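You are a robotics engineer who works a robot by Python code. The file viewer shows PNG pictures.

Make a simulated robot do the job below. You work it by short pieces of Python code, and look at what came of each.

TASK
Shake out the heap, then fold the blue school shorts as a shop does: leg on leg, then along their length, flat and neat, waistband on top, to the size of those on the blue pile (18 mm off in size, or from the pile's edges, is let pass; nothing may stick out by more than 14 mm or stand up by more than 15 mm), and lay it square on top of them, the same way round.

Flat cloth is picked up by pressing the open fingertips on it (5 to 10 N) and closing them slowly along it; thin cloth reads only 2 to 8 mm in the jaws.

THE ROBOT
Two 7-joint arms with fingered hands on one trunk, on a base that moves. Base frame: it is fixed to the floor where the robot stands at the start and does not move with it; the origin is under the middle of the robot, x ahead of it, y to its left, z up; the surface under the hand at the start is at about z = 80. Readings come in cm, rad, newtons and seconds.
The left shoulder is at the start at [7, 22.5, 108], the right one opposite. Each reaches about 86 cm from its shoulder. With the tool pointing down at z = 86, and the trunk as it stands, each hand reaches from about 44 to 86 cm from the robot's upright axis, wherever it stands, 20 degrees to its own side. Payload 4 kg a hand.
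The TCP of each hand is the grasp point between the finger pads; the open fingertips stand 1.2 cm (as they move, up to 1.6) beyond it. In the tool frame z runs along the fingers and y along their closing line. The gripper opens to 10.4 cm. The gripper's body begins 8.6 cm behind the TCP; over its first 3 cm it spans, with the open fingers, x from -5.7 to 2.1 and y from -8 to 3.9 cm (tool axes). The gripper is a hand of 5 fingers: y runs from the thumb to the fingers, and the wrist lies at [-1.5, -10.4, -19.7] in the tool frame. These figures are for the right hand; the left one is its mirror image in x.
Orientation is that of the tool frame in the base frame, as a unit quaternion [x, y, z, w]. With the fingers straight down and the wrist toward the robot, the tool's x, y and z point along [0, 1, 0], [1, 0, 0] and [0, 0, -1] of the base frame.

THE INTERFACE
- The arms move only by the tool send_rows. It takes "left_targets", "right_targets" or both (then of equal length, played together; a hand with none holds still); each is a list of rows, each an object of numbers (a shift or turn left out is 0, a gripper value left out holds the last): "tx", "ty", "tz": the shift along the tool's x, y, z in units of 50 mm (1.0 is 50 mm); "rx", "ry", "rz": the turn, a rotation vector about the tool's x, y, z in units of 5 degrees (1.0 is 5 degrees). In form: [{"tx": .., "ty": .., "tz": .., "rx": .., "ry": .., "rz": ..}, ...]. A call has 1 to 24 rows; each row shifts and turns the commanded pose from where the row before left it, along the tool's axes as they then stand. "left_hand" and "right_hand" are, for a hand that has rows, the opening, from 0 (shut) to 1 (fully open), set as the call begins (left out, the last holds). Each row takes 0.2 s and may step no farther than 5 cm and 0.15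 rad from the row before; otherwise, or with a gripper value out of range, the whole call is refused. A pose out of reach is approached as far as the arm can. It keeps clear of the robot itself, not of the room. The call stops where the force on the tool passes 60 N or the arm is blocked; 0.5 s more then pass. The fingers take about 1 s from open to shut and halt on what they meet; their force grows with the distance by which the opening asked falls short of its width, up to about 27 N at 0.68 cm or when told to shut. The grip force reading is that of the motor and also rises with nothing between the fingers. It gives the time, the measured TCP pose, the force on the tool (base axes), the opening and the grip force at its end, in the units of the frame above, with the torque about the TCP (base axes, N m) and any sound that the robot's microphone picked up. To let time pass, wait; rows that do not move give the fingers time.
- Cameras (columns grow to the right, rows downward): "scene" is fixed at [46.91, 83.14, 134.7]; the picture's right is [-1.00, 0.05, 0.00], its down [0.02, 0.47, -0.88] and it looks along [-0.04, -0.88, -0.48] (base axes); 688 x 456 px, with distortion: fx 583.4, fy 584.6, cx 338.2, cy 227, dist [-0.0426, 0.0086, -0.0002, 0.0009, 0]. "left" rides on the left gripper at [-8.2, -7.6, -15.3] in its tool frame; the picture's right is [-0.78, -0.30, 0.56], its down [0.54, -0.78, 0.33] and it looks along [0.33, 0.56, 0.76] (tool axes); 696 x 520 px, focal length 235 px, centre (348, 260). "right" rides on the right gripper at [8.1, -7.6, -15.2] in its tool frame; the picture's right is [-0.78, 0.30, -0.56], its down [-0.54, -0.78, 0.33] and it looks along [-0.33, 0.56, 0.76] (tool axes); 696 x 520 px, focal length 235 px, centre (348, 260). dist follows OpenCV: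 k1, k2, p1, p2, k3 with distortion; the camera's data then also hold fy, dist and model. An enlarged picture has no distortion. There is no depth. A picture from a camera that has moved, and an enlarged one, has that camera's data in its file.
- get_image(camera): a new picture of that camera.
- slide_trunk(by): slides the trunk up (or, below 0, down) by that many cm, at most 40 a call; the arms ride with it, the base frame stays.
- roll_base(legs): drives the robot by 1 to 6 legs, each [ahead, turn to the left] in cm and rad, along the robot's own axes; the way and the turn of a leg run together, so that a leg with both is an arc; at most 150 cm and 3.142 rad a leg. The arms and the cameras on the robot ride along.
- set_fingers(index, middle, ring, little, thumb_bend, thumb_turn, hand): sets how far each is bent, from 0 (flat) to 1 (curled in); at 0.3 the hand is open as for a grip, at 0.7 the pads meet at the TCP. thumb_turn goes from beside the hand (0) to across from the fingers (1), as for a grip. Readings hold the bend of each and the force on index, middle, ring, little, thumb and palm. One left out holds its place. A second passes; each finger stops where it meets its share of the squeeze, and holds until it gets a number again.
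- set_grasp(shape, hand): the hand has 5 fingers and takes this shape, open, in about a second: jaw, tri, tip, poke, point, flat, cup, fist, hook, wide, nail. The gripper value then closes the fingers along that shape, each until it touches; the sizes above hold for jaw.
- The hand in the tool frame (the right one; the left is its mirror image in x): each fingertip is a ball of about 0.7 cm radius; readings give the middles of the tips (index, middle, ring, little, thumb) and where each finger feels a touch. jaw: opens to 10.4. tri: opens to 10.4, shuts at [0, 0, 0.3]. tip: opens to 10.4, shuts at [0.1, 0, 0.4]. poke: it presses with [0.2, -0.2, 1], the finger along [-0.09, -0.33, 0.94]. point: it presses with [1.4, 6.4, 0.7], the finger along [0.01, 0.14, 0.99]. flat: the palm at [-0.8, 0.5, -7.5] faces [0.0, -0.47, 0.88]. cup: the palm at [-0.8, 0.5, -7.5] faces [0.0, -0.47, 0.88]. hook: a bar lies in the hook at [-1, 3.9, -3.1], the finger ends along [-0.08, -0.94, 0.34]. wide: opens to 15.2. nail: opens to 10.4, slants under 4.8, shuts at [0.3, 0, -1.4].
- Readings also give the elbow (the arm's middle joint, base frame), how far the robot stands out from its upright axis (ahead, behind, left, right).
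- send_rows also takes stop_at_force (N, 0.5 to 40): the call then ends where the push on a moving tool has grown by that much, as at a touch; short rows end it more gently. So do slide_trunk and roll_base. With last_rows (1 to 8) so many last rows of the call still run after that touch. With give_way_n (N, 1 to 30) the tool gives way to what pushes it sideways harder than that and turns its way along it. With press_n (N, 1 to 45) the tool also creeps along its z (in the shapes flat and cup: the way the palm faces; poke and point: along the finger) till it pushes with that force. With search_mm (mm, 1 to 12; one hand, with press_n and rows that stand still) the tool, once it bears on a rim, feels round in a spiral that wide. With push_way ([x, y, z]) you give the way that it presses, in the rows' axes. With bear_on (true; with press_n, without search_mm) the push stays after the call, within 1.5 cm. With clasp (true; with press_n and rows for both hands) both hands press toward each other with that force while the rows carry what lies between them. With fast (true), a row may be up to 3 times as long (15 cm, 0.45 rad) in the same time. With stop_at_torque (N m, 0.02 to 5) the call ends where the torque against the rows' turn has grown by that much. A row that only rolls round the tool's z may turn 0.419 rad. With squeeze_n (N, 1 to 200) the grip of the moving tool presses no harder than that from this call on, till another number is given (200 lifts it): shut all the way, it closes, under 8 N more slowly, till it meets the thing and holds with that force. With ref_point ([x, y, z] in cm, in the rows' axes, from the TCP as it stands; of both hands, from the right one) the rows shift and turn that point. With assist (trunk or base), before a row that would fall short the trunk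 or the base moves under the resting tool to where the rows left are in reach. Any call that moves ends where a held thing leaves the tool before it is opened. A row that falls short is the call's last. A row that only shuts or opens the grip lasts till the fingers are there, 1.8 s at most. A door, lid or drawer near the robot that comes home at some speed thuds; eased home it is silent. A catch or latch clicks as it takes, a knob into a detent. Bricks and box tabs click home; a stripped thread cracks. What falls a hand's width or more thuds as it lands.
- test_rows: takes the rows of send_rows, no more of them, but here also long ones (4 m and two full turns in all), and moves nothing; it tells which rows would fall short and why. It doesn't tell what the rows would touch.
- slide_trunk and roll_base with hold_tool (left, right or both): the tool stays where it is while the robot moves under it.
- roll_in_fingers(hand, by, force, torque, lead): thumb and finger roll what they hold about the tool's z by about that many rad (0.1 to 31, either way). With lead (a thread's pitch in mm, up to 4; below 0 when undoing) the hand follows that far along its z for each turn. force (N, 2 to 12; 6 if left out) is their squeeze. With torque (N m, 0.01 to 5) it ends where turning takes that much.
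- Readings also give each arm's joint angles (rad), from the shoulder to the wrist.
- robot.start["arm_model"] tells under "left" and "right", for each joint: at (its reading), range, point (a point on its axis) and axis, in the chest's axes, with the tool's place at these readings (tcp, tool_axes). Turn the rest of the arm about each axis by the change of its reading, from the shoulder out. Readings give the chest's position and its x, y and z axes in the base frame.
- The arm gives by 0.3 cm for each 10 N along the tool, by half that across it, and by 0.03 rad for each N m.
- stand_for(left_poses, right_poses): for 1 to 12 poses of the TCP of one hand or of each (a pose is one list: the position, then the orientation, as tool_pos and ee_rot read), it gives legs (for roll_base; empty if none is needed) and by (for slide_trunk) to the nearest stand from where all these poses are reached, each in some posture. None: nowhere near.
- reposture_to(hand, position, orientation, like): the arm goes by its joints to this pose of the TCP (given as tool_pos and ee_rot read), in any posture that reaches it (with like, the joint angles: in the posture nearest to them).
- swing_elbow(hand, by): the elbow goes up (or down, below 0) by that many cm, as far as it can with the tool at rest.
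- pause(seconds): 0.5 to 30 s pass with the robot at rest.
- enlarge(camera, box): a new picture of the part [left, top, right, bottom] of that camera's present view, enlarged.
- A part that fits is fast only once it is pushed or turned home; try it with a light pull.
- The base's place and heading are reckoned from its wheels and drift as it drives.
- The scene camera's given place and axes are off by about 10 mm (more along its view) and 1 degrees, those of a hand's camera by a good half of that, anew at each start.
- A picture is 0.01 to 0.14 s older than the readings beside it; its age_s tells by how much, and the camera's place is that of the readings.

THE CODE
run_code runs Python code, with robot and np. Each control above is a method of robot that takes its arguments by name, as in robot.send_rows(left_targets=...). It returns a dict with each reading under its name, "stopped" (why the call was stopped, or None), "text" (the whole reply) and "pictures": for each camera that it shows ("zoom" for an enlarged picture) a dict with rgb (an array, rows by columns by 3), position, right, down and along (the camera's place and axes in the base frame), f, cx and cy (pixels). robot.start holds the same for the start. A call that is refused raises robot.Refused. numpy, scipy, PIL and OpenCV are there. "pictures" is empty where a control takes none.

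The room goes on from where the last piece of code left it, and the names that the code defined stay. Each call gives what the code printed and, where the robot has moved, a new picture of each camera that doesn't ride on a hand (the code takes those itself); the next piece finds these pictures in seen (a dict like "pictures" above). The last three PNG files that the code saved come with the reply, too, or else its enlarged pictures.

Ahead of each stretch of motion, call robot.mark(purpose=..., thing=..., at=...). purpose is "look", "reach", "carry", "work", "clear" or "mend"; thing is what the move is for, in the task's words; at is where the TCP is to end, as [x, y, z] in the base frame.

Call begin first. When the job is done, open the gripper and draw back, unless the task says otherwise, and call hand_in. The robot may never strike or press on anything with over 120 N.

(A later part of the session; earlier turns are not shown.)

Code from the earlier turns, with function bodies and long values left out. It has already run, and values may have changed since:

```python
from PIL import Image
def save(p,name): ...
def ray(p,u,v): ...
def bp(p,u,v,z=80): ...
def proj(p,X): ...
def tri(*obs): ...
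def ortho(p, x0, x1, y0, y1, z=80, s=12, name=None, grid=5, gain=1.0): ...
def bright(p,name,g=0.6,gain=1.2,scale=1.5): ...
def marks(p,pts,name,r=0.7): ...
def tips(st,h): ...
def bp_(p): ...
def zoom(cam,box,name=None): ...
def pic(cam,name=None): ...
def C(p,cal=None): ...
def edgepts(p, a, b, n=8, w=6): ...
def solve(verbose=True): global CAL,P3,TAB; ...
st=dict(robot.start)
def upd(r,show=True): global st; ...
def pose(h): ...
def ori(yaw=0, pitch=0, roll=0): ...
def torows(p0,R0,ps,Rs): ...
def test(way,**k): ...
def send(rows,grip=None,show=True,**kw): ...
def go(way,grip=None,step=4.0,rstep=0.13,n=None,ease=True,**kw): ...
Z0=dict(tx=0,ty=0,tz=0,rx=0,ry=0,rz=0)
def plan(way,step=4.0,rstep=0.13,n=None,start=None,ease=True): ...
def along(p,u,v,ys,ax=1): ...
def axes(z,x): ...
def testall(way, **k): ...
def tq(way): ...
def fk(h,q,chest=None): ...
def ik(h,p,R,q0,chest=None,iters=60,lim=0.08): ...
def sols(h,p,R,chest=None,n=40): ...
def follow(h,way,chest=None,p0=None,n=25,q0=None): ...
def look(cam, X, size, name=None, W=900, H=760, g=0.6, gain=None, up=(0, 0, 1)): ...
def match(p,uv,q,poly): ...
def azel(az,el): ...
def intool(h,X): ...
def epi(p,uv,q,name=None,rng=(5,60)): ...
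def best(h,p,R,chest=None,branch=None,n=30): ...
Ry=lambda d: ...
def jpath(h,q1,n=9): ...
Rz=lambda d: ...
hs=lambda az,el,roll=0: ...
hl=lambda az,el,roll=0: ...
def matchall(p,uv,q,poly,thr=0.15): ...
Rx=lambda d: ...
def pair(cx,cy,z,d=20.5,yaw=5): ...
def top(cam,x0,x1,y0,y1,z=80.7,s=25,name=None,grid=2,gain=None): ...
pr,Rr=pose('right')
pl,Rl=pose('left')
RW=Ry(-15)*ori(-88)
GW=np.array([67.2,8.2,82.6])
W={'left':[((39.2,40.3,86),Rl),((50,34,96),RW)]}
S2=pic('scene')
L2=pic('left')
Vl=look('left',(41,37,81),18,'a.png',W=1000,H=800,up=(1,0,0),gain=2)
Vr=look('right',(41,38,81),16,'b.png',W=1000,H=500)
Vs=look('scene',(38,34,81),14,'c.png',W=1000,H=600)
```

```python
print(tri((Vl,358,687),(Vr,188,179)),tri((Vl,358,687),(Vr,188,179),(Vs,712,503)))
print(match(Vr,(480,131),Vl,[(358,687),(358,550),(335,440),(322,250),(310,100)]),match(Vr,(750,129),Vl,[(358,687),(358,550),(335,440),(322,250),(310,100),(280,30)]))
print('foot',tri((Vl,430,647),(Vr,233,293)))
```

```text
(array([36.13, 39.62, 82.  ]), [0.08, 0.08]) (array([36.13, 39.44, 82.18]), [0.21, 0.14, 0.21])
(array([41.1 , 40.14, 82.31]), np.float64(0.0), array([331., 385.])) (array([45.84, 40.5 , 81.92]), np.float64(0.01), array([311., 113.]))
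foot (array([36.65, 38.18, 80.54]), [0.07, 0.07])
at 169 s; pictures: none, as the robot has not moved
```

```python
GW=np.array([67.2,8.4,83.2])
W={'left':[(GW+[-2,3,5],RW),(GW,RW)]}
r=test(W)
if 'every row' in r['text']:
    go(W)
    print(st['left_joint angles'],st['left_elbow'])
    Vl=look('left',GW-[0,0,2],16,'a.png',W=900,H=700,gain=2);Vs=look('scene',GW-[0,0,2],16,'b.png',W=900,H=700)
```

```text
10 every row is in reach
left fingertips at the last pose, as now bent (base frame): [[66.9, 5.5, 82.6], [68.5, 5.6, 83.0], [70.0, 5.6, 83.9], [71.2, 5.5, 85.4], [67.2, 11.4, 82.8]]
t 171.4 stopped None
  left [67.31, 8.42, 83.15] F [2.4, -0.6, -0.7] open 4.42 grip 0.1 ff [0.0, 0.1, 0.0, 0.0, 0.1, 0.0]
  right [39.88, 1.68, 82.12] F [-0.4, -2.1, 1.7] open 0.0 grip 26.5 ff [0.0, 0.0, 0.0, 0.0, 0.0, 0.0]
[1.155, 0.368, -0.906, 1.105, 1.417, -1.255, -1.108] [36.2, 32.9, 96.4]
at 171 s; pictures: scene, a.png, b.png
```

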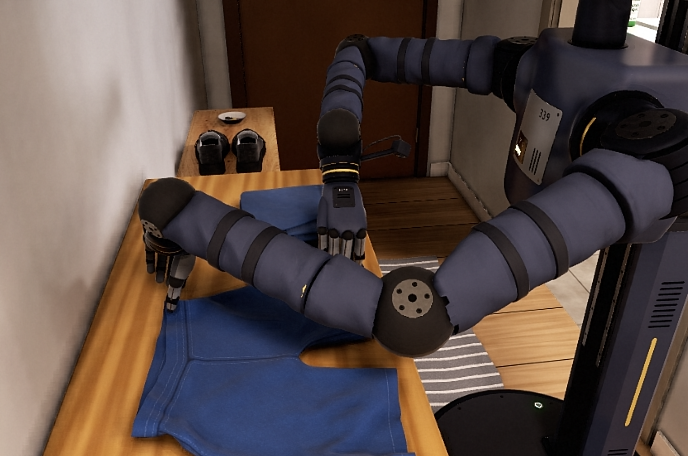

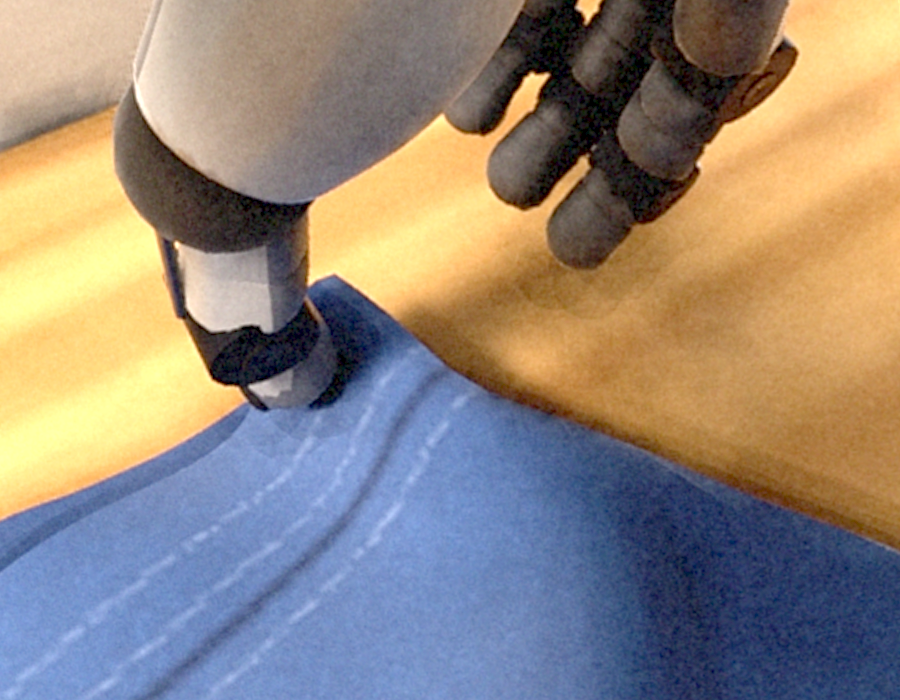

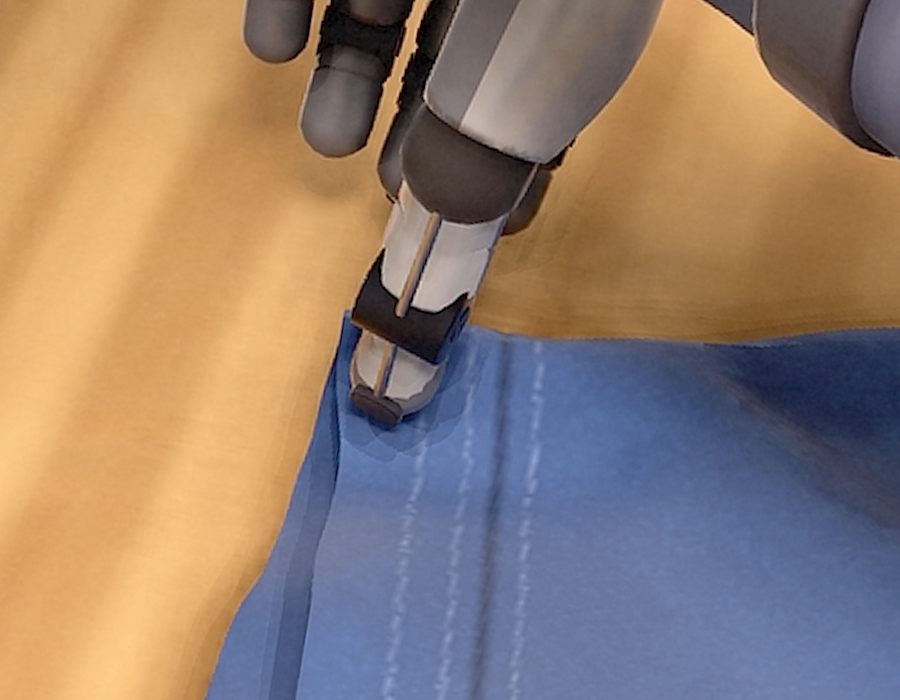

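```python
print(tri((Vl,333,276),(Vs,346,312)),tri((Vl,447,368),(Vs,505,335)))
print(tips(st,'left'))
S2=pic('scene')
for nm,(u,v) in dict(Lwaist=(133,436),Rwaist=(165,301),crotch=(301,358),cb=(189,359)).items(): print(nm,bp(C(S2),u,v,80.6),bp(C(S2),u,v,81.3))
```

```text
(array([68.69,  9.78, 82.63]), [0.01, 0.01]) (array([65.93,  9.39, 82.41]), [0.0, 0.0])
[[66.96  5.51 82.61]
 [68.6   5.62 83.  ]
 [70.06  5.63 83.87]
 [71.25  5.49 85.52]
 [67.29 11.41 82.84]]
Lwaist [67.94 33.62 80.6 ] [67.66 34.26 81.3 ]
Rwaist [69.5   6.93 80.6 ] [69.2   7.92 81.3 ]
crotch [48.42 21.3  80.6 ] [48.4 22.1 81.3]
cb [63.56 20.61 80.6 ] [63.34 21.42 81.3 ]
at 171 s; pictures: none, as the robot has not moved
```

```python
robot.mark(purpose='work',thing='pinch the right waistband corner',at=[66.7,10.0,81.75])
go({'left':[((66.9,9.6,83.0),RW),((66.7,10.0,81.75),RW)]},step=1.0)
upd(robot.send_rows(left_targets=[Z0]*8,left_hand=0.0))
print(st['left_fingertips'])
Vl=look('left',GW-[0,-1,1.5],16,'a.png',W=900,H=700,gain=2.2);Vs=look('scene',GW-[0,-1,1.5],16,'b.png',W=900,H=700)
S2=pic('scene');ortho(C(S2),28,80,-12,50,z=80.6,s=15,name='c.png',gain=1.3);
```

```text
t 172.7 stopped None
  left [66.65, 10.06, 81.72] F [2.1, -0.6, -2.3] open 4.42 grip 0.2 ff [0.0, 0.1, 0.0, 0.0, 0.0, 0.0]
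  right [39.89, 1.66, 82.11] F [-0.8, -2.0, 1.6] open 0.0 grip 27.2 ff [0.0, 0.0, 0.1, 0.1, 0.0, 0.0]
t 175.5 stopped None
  left [66.66, 10.06, 81.8] F [2.0, -0.8, -1.3] open 0.0 grip 27.1 ff [0.1, 0.1, 0.1, 0.0, 0.0, 0.1]
  right [39.88, 1.67, 82.11] F [-0.4, -2.1, 2.6] open 0.0 grip 27.5 ff [0.0, 0.1, 0.0, 0.0, 0.0, 0.0]
[[-0.59, 0.32, 0.4], [1.12, 0.02, 0.54], [2.67, 0.03, 0.06], [4.3, 0.21, -1.26], [0.01, -0.97, 0.4]]
at 176 s; pictures: scene, a.png, b.png, c.png
```

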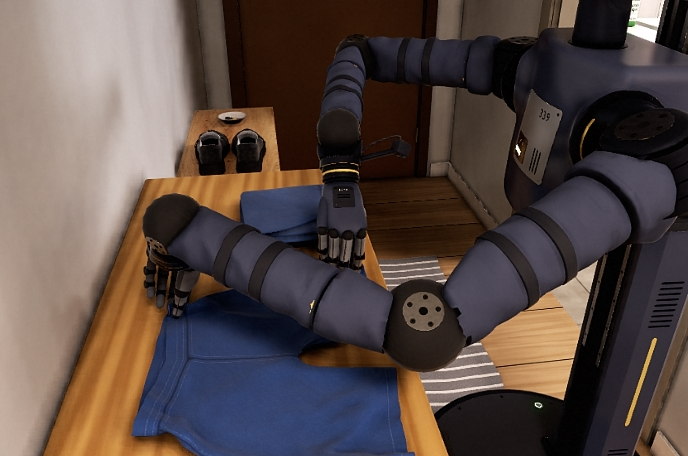

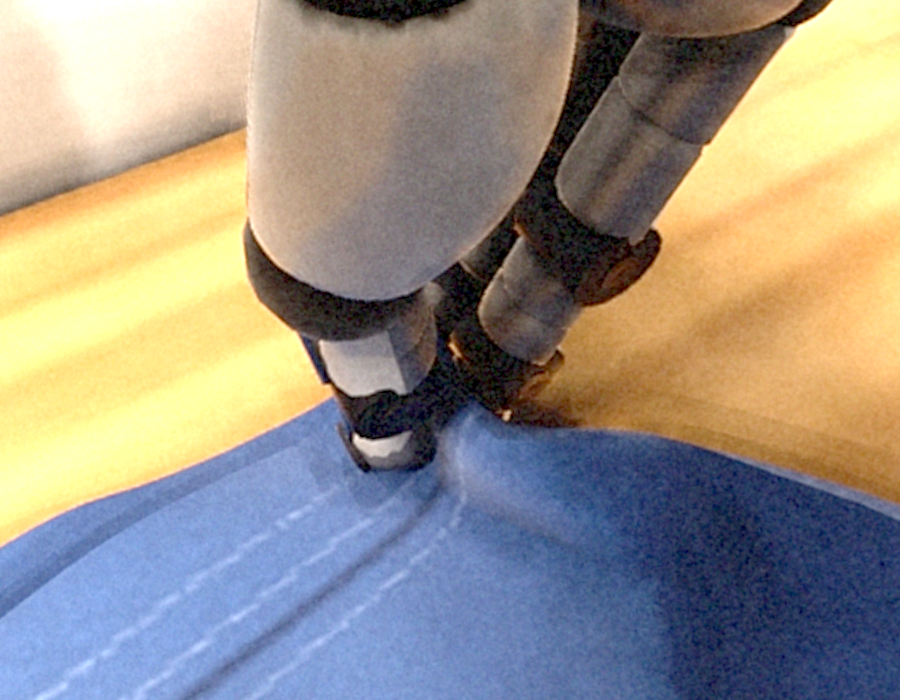

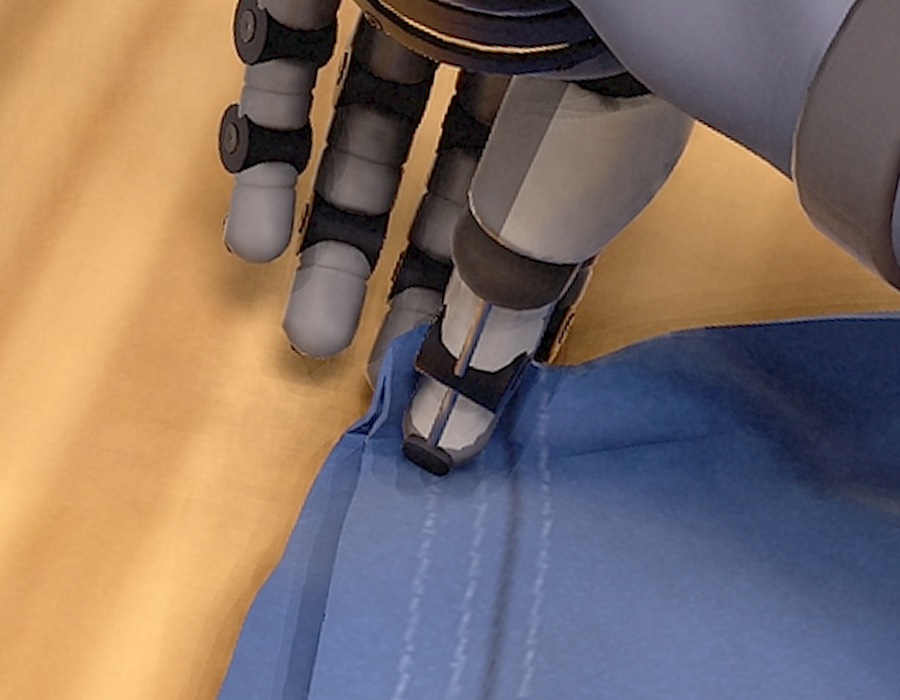

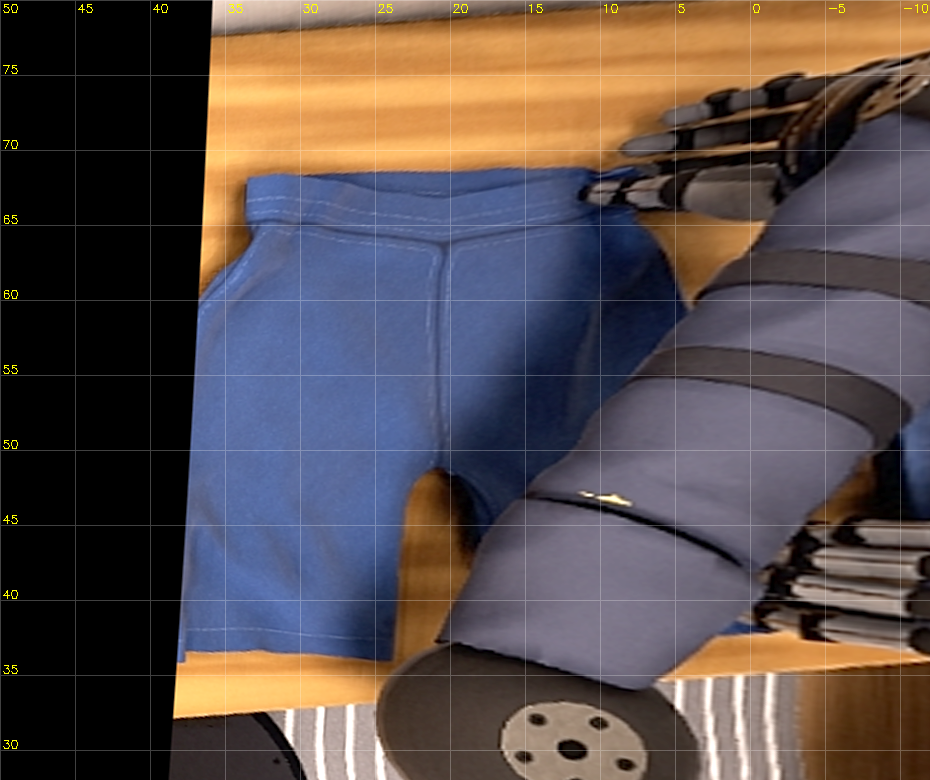

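```python
pl,Rl=pose('left');pr,Rr=pose('right')
EL=np.array([65.9,31.8,82.8]);ER=np.array([38.7,39.6,83.3])
def arc(p0,p1,top,t):
    a=np.pi*t; s=(1-np.cos(a))/2; p=p0+(p1-p0)*s; p[2]+=(top-(p0[2]+p1[2])/2)*np.sin(a); return p
ts=np.linspace(0,1,9)[1:]
tiltR=[8,18,27,33,33,27,15,3]
W={'left':[(arc(pl,EL,91.0,t),Ry(-15-15*t)*ori(-88,22*t)) for t in ts],
   'right':[(arc(pr,ER,99.3,t),Ry(-15*t)*Rx(k)*ori(90)) for t,k in zip(ts,tiltR)]}
r=test(W,step=3.2)
follow('left',W['left'],n=4);follow('right',W['right'],n=4);
```

```text
19 right hand would fall short: row 17, 18, 19 (row 17: the arm would meet the robot's body; short by 3.1 cm and 0.105 rad; no clear posture reaches the last pose from here; with assist the robot looks for a place from which the rows are in reach)
left fingertips at the last pose, as now bent (base frame): [[65.7, 31.3, 82.2], [67.2, 31.6, 82.9], [68.4, 31.8, 84.0], [69.2, 32.2, 85.9], [66.4, 32.6, 82.1]]
right fingertips at the last pose, as now bent (base frame): [[38.0, 40.0, 82.6], [40.1, 39.9, 83.1], [41.3, 39.6, 83.9], [42.4, 39.7, 85.4], [38.7, 38.8, 82.8]]
   left [66.63 10.89 85.17] q [ 1.14  0.46 -0.88  1.19  1.49 -1.25 -1.14] elbow [35.07 35.73 96.54] wrist [ 62.11  22.31 103.86] err 0.0
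   left [66.55 13.24 88.1 ] q [ 1.15  0.52 -0.83  1.22  1.55 -1.28 -1.18] elbow [34.36 37.58 97.14] wrist [ 61.57  25.58 106.08] err 0.0
   left [66.43 16.77 90.15] q [ 1.14  0.59 -0.76  1.23  1.63 -1.31 -1.26] elbow [33.25 39.65 97.47] wrist [ 61.05  29.98 107.38] err 0.0
   left [66.28 20.93 91.  ] q [ 1.12  0.65 -0.7   1.2   1.71 -1.34 -1.38] elbow [31.9  41.56 97.46] wrist [ 60.56  34.99 107.43] err 0.0
   left [66.13 25.09 90.53] q [ 1.08  0.71 -0.64  1.14  1.78 -1.37 -1.52] elbow [30.58 42.98 97.1 ] wrist [ 60.14  39.97 106.12] err 0.0
   left [66.01 28.62 88.81] q [ 1.03  0.73 -0.59  1.06  1.85 -1.4  -1.68] elbow [29.58 43.73 96.44] wrist [ 59.81  44.28 103.52] err 0.0
   left [65.93 30.97 86.09] q [ 0.99  0.73 -0.56  0.95  1.9  -1.43 -1.85] elbow [29.07 43.74 95.5 ] wrist [59.59 47.38 99.91] err 0.0
   left [65.9 31.8 82.8] q [ 0.95  0.7  -0.53  0.84  1.94 -1.45 -2.  ] elbow [29.02 43.06 94.33] wrist [59.49 48.91 95.7 ] err 0.0
   right [39.84  3.11 88.51] q [ 1.59  0.63 -1.63  2.07  1.66 -0.74 -0.19] elbow [ 34.78 -40.43 108.22] wrist [ 40.75  -9.98 106.62] err 0.0
   right [39.71  7.22 94.02] q [ 1.6   0.6  -1.54  2.08  1.67 -0.64 -0.16] elbow [ 35.36 -39.48 108.67] wrist [ 40.19  -8.81 109.61] err 0.0
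   right [39.52 13.38 97.81] q [ 1.6   0.47 -1.51  2.03  1.57 -0.51 -0.04] elbow [ 37.25 -35.79 108.81] wrist [ 39.76  -4.89 110.72] err 0.0
   right [39.29 20.63 99.3 ] q [ 1.58  0.29 -1.51  1.91  1.35 -0.42  0.13] elbow [ 39.22 -29.88 108.33] wrist [ 39.36   1.13 110.25] err 0.0
   right [39.06 27.89 98.26] q [ 1.55  0.06 -1.51  1.74  1.19 -0.43  0.23] elbow [ 40.05 -22.6  107.42] wrist [ 38.78   8.39 109.21] err 0.0
   right [38.87 34.05 94.86] q [ 1.56 -0.16 -1.57  1.52  1.16 -0.49  0.23] elbow [ 39.25 -15.26 107.61] wrist [ 37.84  15.78 107.73] err 0.0
   right [38.74 38.16 89.61] q [ 1.57 -0.31 -1.66  1.28  1.23 -0.64  0.21] elbow [ 36.7  -10.57  99.67] wrist [ 39.48  19.86 105.3 ] err 0.213
   right [38.7 39.6 83.3] q [ 1.27 -0.31 -1.52  1.36  0.94 -0.86  0.09] elbow [ 36.44 -10.53  98.84] wrist [ 35.75  20.48 100.72] err 0.435
at 176 s; pictures: scene
```

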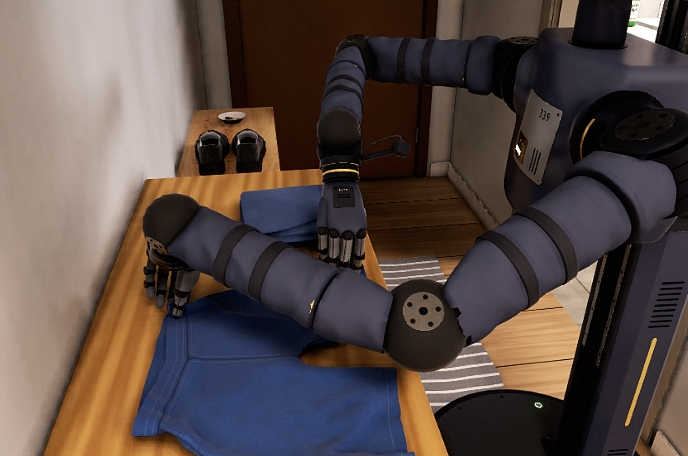

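```python
def stage(t,a):
    yc=21-13*t; a=np.radians(a)
    return np.array([66.6,yc-10.9*np.cos(a),81.8+9.2*np.sin(a)]), np.array([39.7,yc-19.3*np.cos(a),82.1+17.3*np.sin(a)])
W={'left':[],'right':[]}
for t,a,k in [(0.25,10,3),(0.5,20,6),(0.78,34,10),(1,52,14),(1,72,16),(1,90,16)]:
    l,r_=stage(t,a); W['left'].append((l,Ry(-17)*ori(-88,a/9))); W['right'].append((r_,Ry(-5)*Rx(k)*ori(90)))
r=test(W,step=2.4)
if 'every row' in r['text']:
    robot.mark(purpose='work',thing='fold the shorts leg on leg',at=W['left'][-1][0].tolist())
    go(W,step=2.4)
    print(st['left_joint angles'],st['left_elbow'],st['right_joint angles'],st['left_fingertips'],st['right_fingertips'])
    S2=pic('scene');ortho(C(S2),28,80,-12,50,z=80.6,s=15,name='a.png',gain=1.3)
    L2=pic('left');ortho(C(L2),28,80,-12,50,z=80.6,s=15,name='b.png',gain=1.5)
    R2=pic('right');ortho(C(R2),28,80,-12,50,z=80.6,s=15,name='c.png',gain=1.8)
```

```text
14 every row is in reach
left fingertips at the last pose, as now bent (base frame): [[66.1, 7.6, 90.5], [67.8, 7.9, 90.8], [69.2, 8.0, 91.6], [70.4, 8.1, 93.4], [66.8, 8.9, 90.4]]
right fingertips at the last pose, as now bent (base frame): [[39.0, 8.5, 99.0], [41.1, 8.5, 99.1], [42.5, 8.0, 99.6], [43.9, 7.9, 101.0], [39.7, 7.3, 98.9]]
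t 178.9 stopped None
  left [66.65, 8.01, 90.91] F [3.5, -1.9, -1.6] open 0.0 grip 27.3 ff [0.0, 0.0, 0.0, 0.0, 0.0, 0.1]
  right [39.68, 8.02, 99.38] F [0.1, -3.8, 1.2] open 0.0 grip 26.9 ff [0.0, 0.0, 0.1, 0.1, 0.0, 0.0]
[1.19, 0.41, -0.794, 1.168, 1.562, -1.302, -1.138] [36.1, 34.4, 97.8] [1.773, 0.552, -1.539, 2.039, 1.808, -0.695, -0.131] [[-0.59, 0.32, 0.4], [1.1, -0.01, 0.47], [2.67, 0.03, 0.06], [4.3, 0.21, -1.26], [0.0, -0.81, 0.41]] [[0.52, 0.55, 0.49], [-1.24, 0.36, 0.6], [-2.84, 0.0, 0.07], [-4.24, 0.25, -1.17], [0.03, -0.78, 0.45]]
at 179 s; pictures: scene, a.png, b.png, c.png
```

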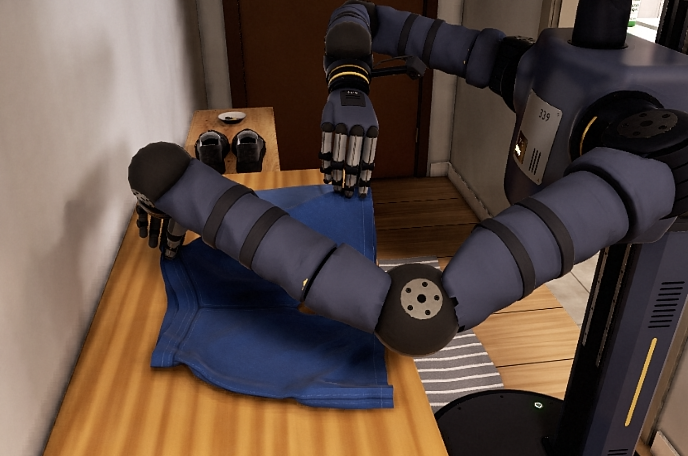

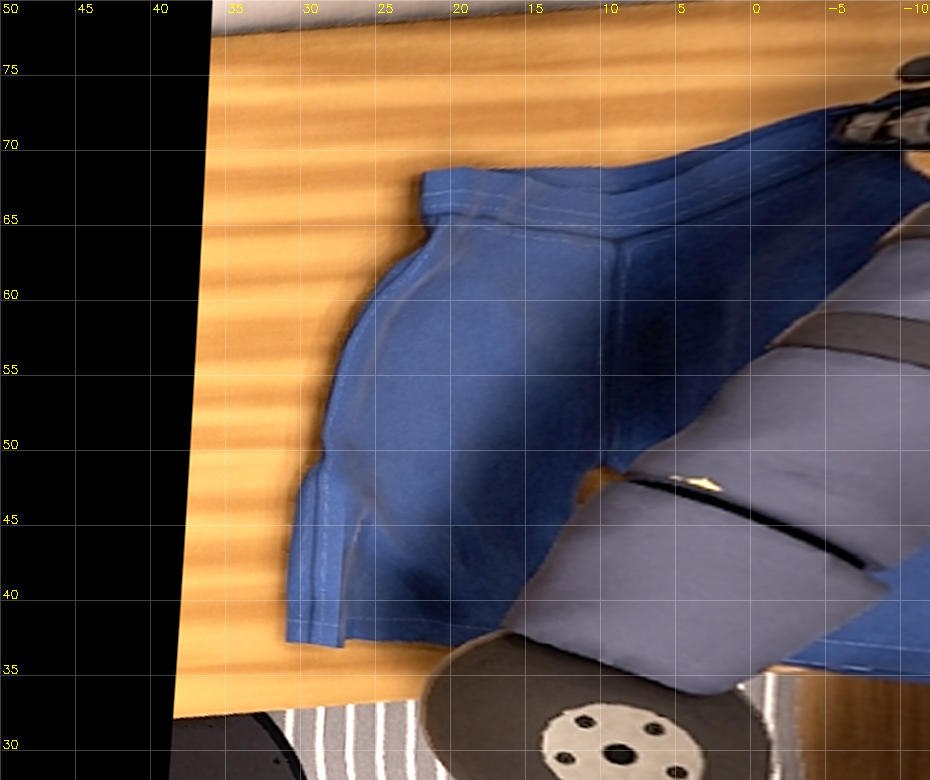

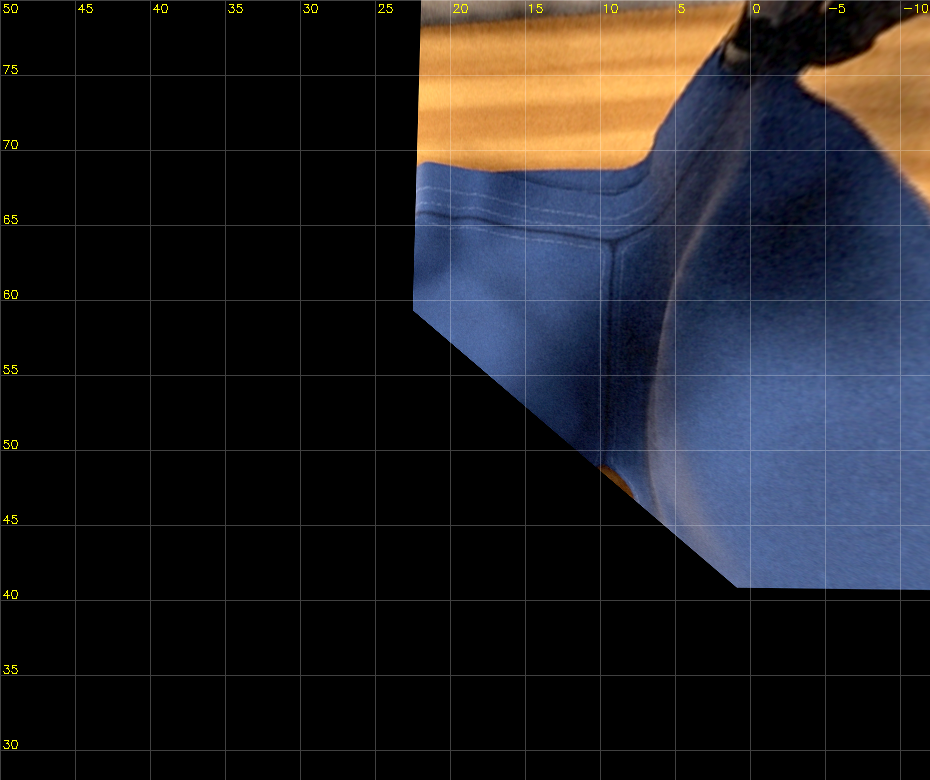

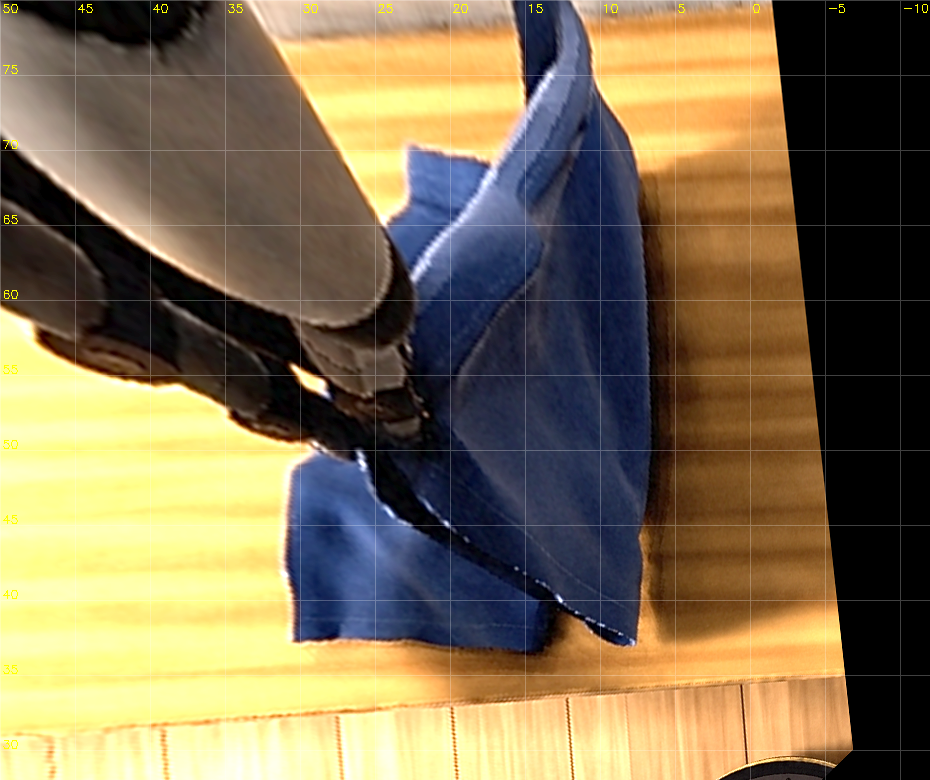

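```python
W={'left':[],'right':[]}
for ph,k in [(18,18),(36,18),(54,15),(72,9),(90,0)]:
    s_,c_=np.sin(np.radians(ph)),np.cos(np.radians(ph))
    W['left'].append((np.array([66.6-0.2*s_,8+12.0*s_,83.0+7.9*c_]),Ry(-17-8*ph/90)*ori(-88,10+18*ph/90)))
    W['right'].append((np.array([39.7-0.3*s_,8+21.0*s_,83.6+15.8*c_]),Ry(-5-8*ph/90)*Rx(k)*ori(90)))
r=test(W,step=2.6)
if 'every row' in r['text']:
    robot.mark(purpose='work',thing='fold the shorts leg on leg',at=W['left'][-1][0].tolist())
    go(W,step=2.6)
    print(st['left_joint angles'],st['left_elbow'],st['right_joint angles'],st['left_fingertips'],st['right_fingertips'])
    S2=pic('scene');ortho(C(S2),28,80,-5,40,z=81,s=15,name='a.png',gain=1.3)
    L2=pic('left');bright(L2,'b.png')
    R2=pic('right');bright(R2,'c.png',gain=1.8)
```

```text
13 every row is in reach
left fingertips at the last pose, as now bent (base frame): [[65.9, 19.5, 82.6], [67.6, 19.8, 83.1], [68.8, 20.0, 84.1], [69.8, 20.5, 85.9], [66.7, 20.6, 82.3]]
right fingertips at the last pose, as now bent (base frame): [[39.0, 29.6, 83.1], [40.9, 29.5, 83.4], [42.2, 29.1, 84.3], [43.4, 29.2, 85.8], [39.6, 28.4, 83.3]]
t 182.4 stopped None
  left [66.37, 19.9, 83.03] F [2.6, -0.4, -0.8] open 0.0 grip 26.6 ff [0.0, 0.0, 0.0, 0.0, 0.0, 0.0]
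  right [39.5, 29.03, 83.66] F [0.6, -1.7, 2.9] open 0.0 grip 26.8 ff [0.0, 0.0, 0.0, 0.0, 0.0, 0.0]
[0.92, 0.552, -0.548, 0.956, 1.913, -1.353, -1.815] [30.8, 38.9, 92.3] [1.499, -0.251, -1.663, 1.442, 1.166, -0.88, 0.19] [[-0.64, 0.37, 0.35], [1.1, -0.01, 0.47], [2.67, 0.03, 0.06], [4.3, 0.21, -1.26], [0.0, -0.81, 0.41]] [[0.52, 0.55, 0.49], [-1.29, 0.45, 0.59], [-2.84, 0.0, 0.07], [-4.26, 0.05, -1.18], [0.03, -0.78, 0.45]]
at 183 s; pictures: scene, a.png, b.png, c.png
```

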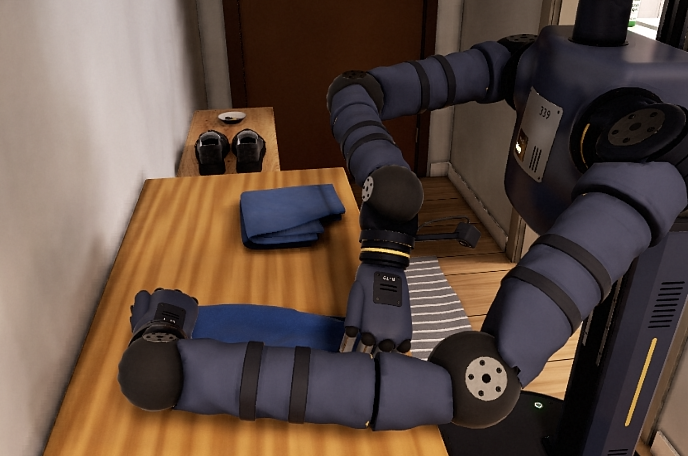

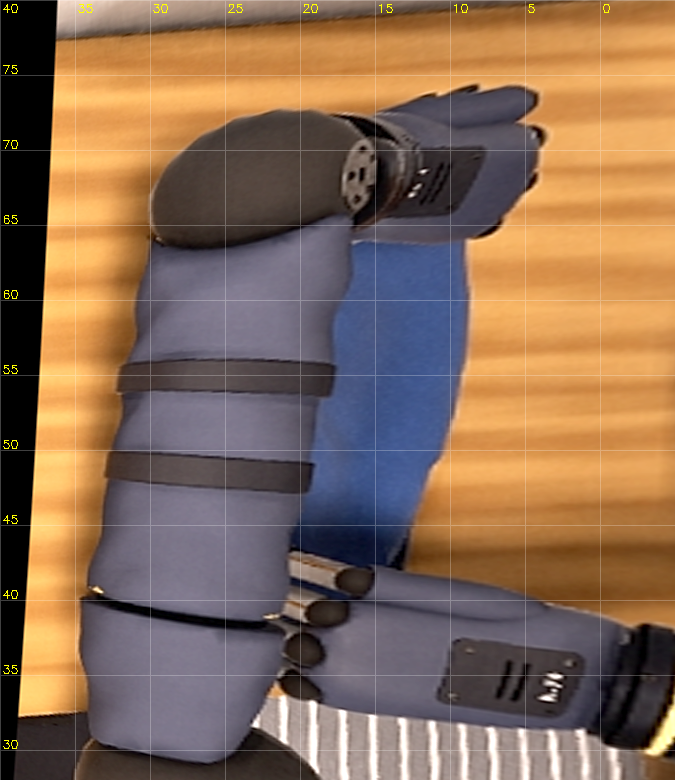

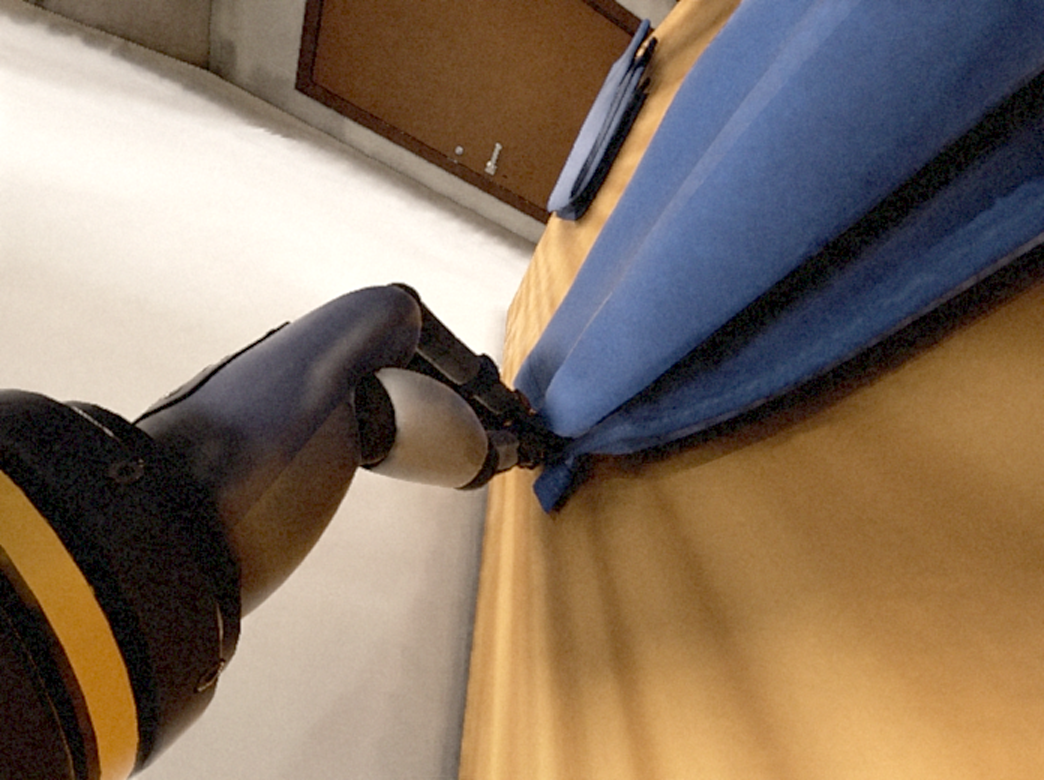

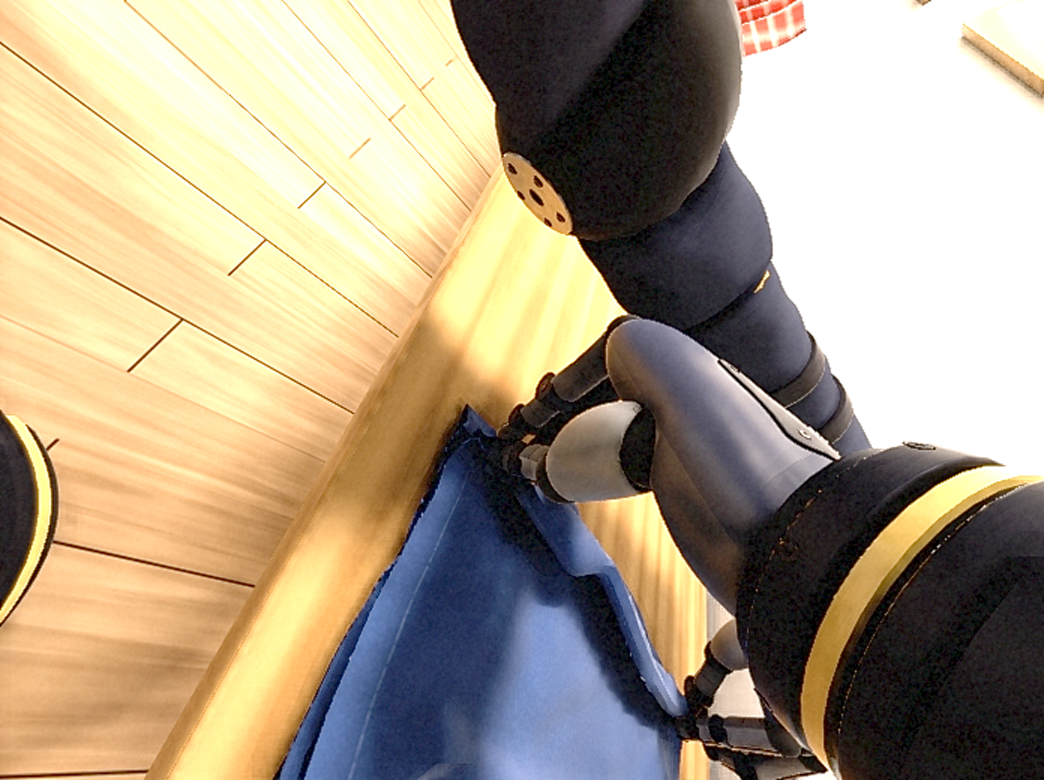

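```python
Vr=look('right',(40,28,82),16,'a.png',W=1000,H=750,gain=2.5);Vl=look('left',(66.5,20.5,82),14,'b.png',W=1000,H=600,gain=2.2);Vr2=look('right',(62,20,82),26,'c.png',W=1000,H=600,gain=2.5)
print(C(R2)['position'],C(L2)['position'])
```

```text
[28.11 21.05 96.93] [55.44 33.9  87.68]
at 183 s; pictures: a.png, b.png, c.png
```

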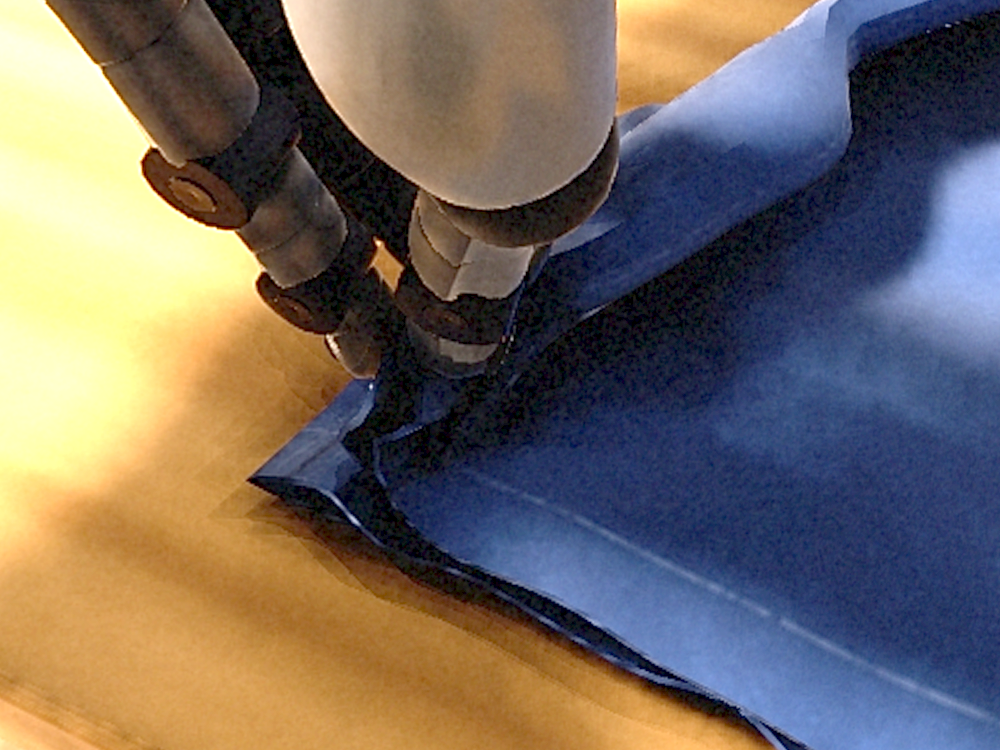

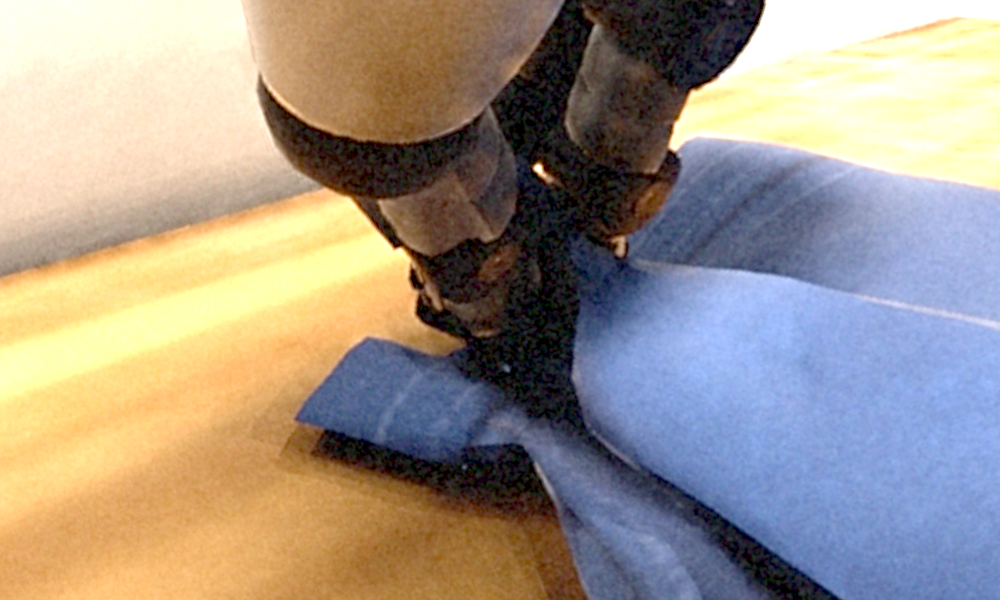

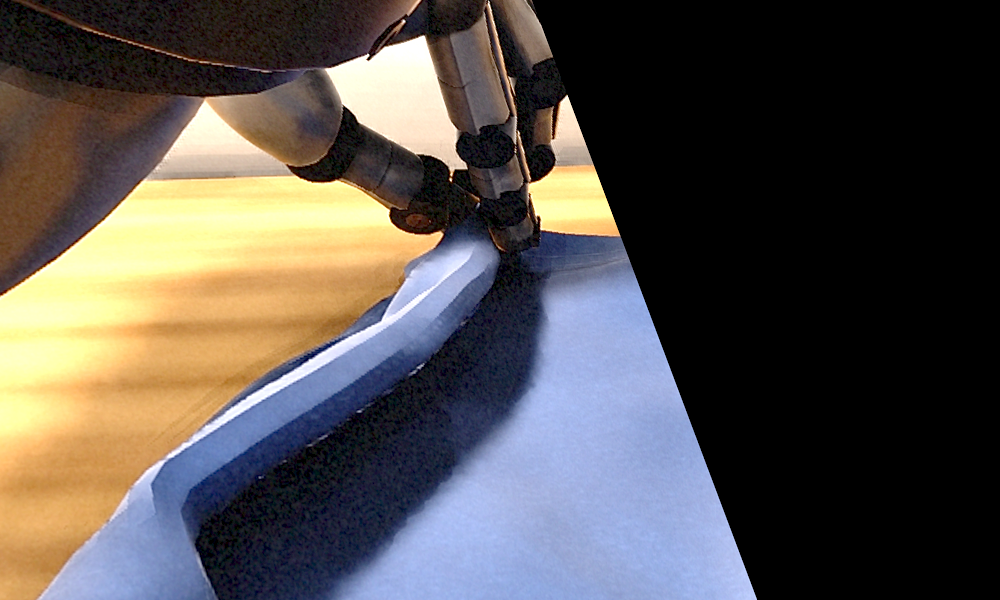

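```python
for z in (80.3,80.8,81.3): print(z,'waist',bp(Vl,296,420,z),bp(Vl,470,447,z),'hem',bp(Vr,248,480,z))
print('top hem',bp(Vr,560,605,81.3),bp(Vr,385,490,82),'fold',bp(Vl,690,140,82.5))
```

```text
80.3 waist [68.55 22.56 80.3 ] [66.05 21.68 80.3 ] hem [37.21 31.2  80.3 ]
80.8 waist [67.66 23.33 80.8 ] [65.33 22.51 80.8 ] hem [36.93 30.9  80.8 ]
81.3 waist [66.78 24.1  81.3 ] [64.61 23.34 81.3 ] hem [36.66 30.59 81.3 ]
top hem [37.11 25.32 81.3 ] [37.15 28.3  82.  ] fold [69.23 11.09 82.5 ]
at 183 s; pictures: none, as the robot has not moved
```

```python
pl,Rl=pose('left');pr,Rr=pose('right')
robot.mark(purpose='clear',thing='let go of the folded leg',at=[64,26,92])
dl=[(0,0.5,-0.1),(0,1.0,-0.2),(0,1.6,-0.3),(0,2.3,-0.3),(0,3.0,-0.3),(0,3.7,-0.2),(0,4.2,0.8),(-0.3,4.5,3.0)]
dr=[(0,0.2,-0.2),(0,0.6,-0.4),(0,1.2,-0.6),(0,1.8,-0.7),(0,2.4,-0.7),(0,3.0,-0.6),(0,3.3,0.6),(0,3.0,3.0)]
rows={'left':torows(pl,Rl,[pl+np.array(d) for d in dl],[Rl]*8),'right':torows(pr,Rr,[pr+np.array(d) for d in dr],[Rr]*8)}
print(robot.test_rows(left_targets=rows['left'],right_targets=rows['right'])['text'].split('\n')[0])
```

```text
every row is in reach
at 183 s; pictures: scene
```

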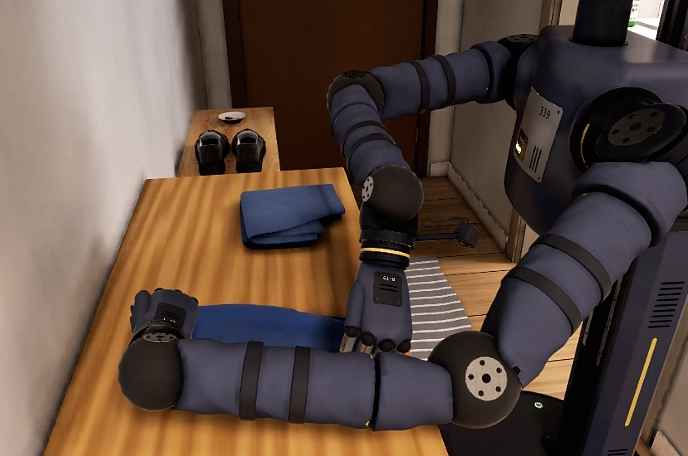

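```python
dl=[(0,0.2,0),(0,0.6,0.1),(0,1.1,0.2),(0,1.7,0.2),(0,2.4,0.2),(0,3.1,0.2),(0,3.8,0.4),(0,4.3,1.3),(-0.3,4.5,3.2)]
dr=[(0,0,0)]+dr
rows={'left':torows(pl,Rl,[pl+np.array(d) for d in dl],[Rl]*9),'right':torows(pr,Rr,[pr+np.array(d) for d in dr],[Rr]*9)}
send(rows,grip={'left':0.24,'right':0.3})
W={'left':[((64,27,93),Ry(-20)*ori(-70,15)),((52,36,100),ori(-20,10))],'right':[((39.5,27,93),Ry(-13)*ori(85)),((46,2,100),ori(25,10))]}
r=test(W)
if 'every row' in r['text']:
    go(W)
    print(st['left_joint angles'],st['left_elbow'],st['right_joint angles'],st['right_elbow'])
    S2=pic('scene');L2=pic('left');R2=pic('right')
    Image.fromarray(np.hstack([ortho(C(p),32,74,2,38,z=81,s=15,gain=g) for p,g in((S2,1.3),(L2,1.5),(R2,1.8))])).save('a.png')
    Vs=look('scene',(52,21,81),42,'b.png',W=1100,H=600)
```

```text
t 184.8 stopped None
  left [66.05, 24.5, 86.3] F [2.4, -0.6, -1.2] open 2.54 grip 0.1 ff [0.1, 0.1, 0.0, 0.0, 0.0, 0.0]
  right [39.47, 32.14, 86.65] F [0.4, -1.8, 1.4] open 3.2 grip 0.0 ff [0.0, 0.1, 0.0, 0.0, 0.0, 0.0]
13 every row is in reach
left fingertips at the last pose, as now bent (base frame): [[53.6, 34.7, 99.9], [54.3, 36.3, 99.9], [54.8, 37.8, 100.3], [55.3, 39.3, 101.5], [50.1, 36.7, 99.3]]
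right fingertips at the last pose, as now bent (base frame): [[47.9, 3.5, 100.1], [48.6, 1.9, 100.1], [49.2, 0.4, 100.5], [49.8, -0.9, 101.7], [43.9, 1.0, 99.4]]
t 187.8 stopped None
  left [52.01, 35.98, 99.94] F [3.1, -0.1, 0.3] open 2.54 grip 0.0 ff [0.0, 0.1, 0.0, 0.1, 0.0, 0.0]
  right [45.99, 1.93, 100.02] F [0.8, 0.6, 0.0] open 3.2 grip 0.1 ff [0.0, 0.1, 0.1, 0.0, 0.0, 0.1]
[0.937, 1.372, -0.546, 1.955, 1.466, -1.173, 0.176] [14.1, 54.7, 105.0] [1.777, 0.483, -1.436, 2.164, 1.066, -1.408, 1.302] [36.4, -36.1, 114.4]
at 188 s; pictures: scene, a.png, b.png
```

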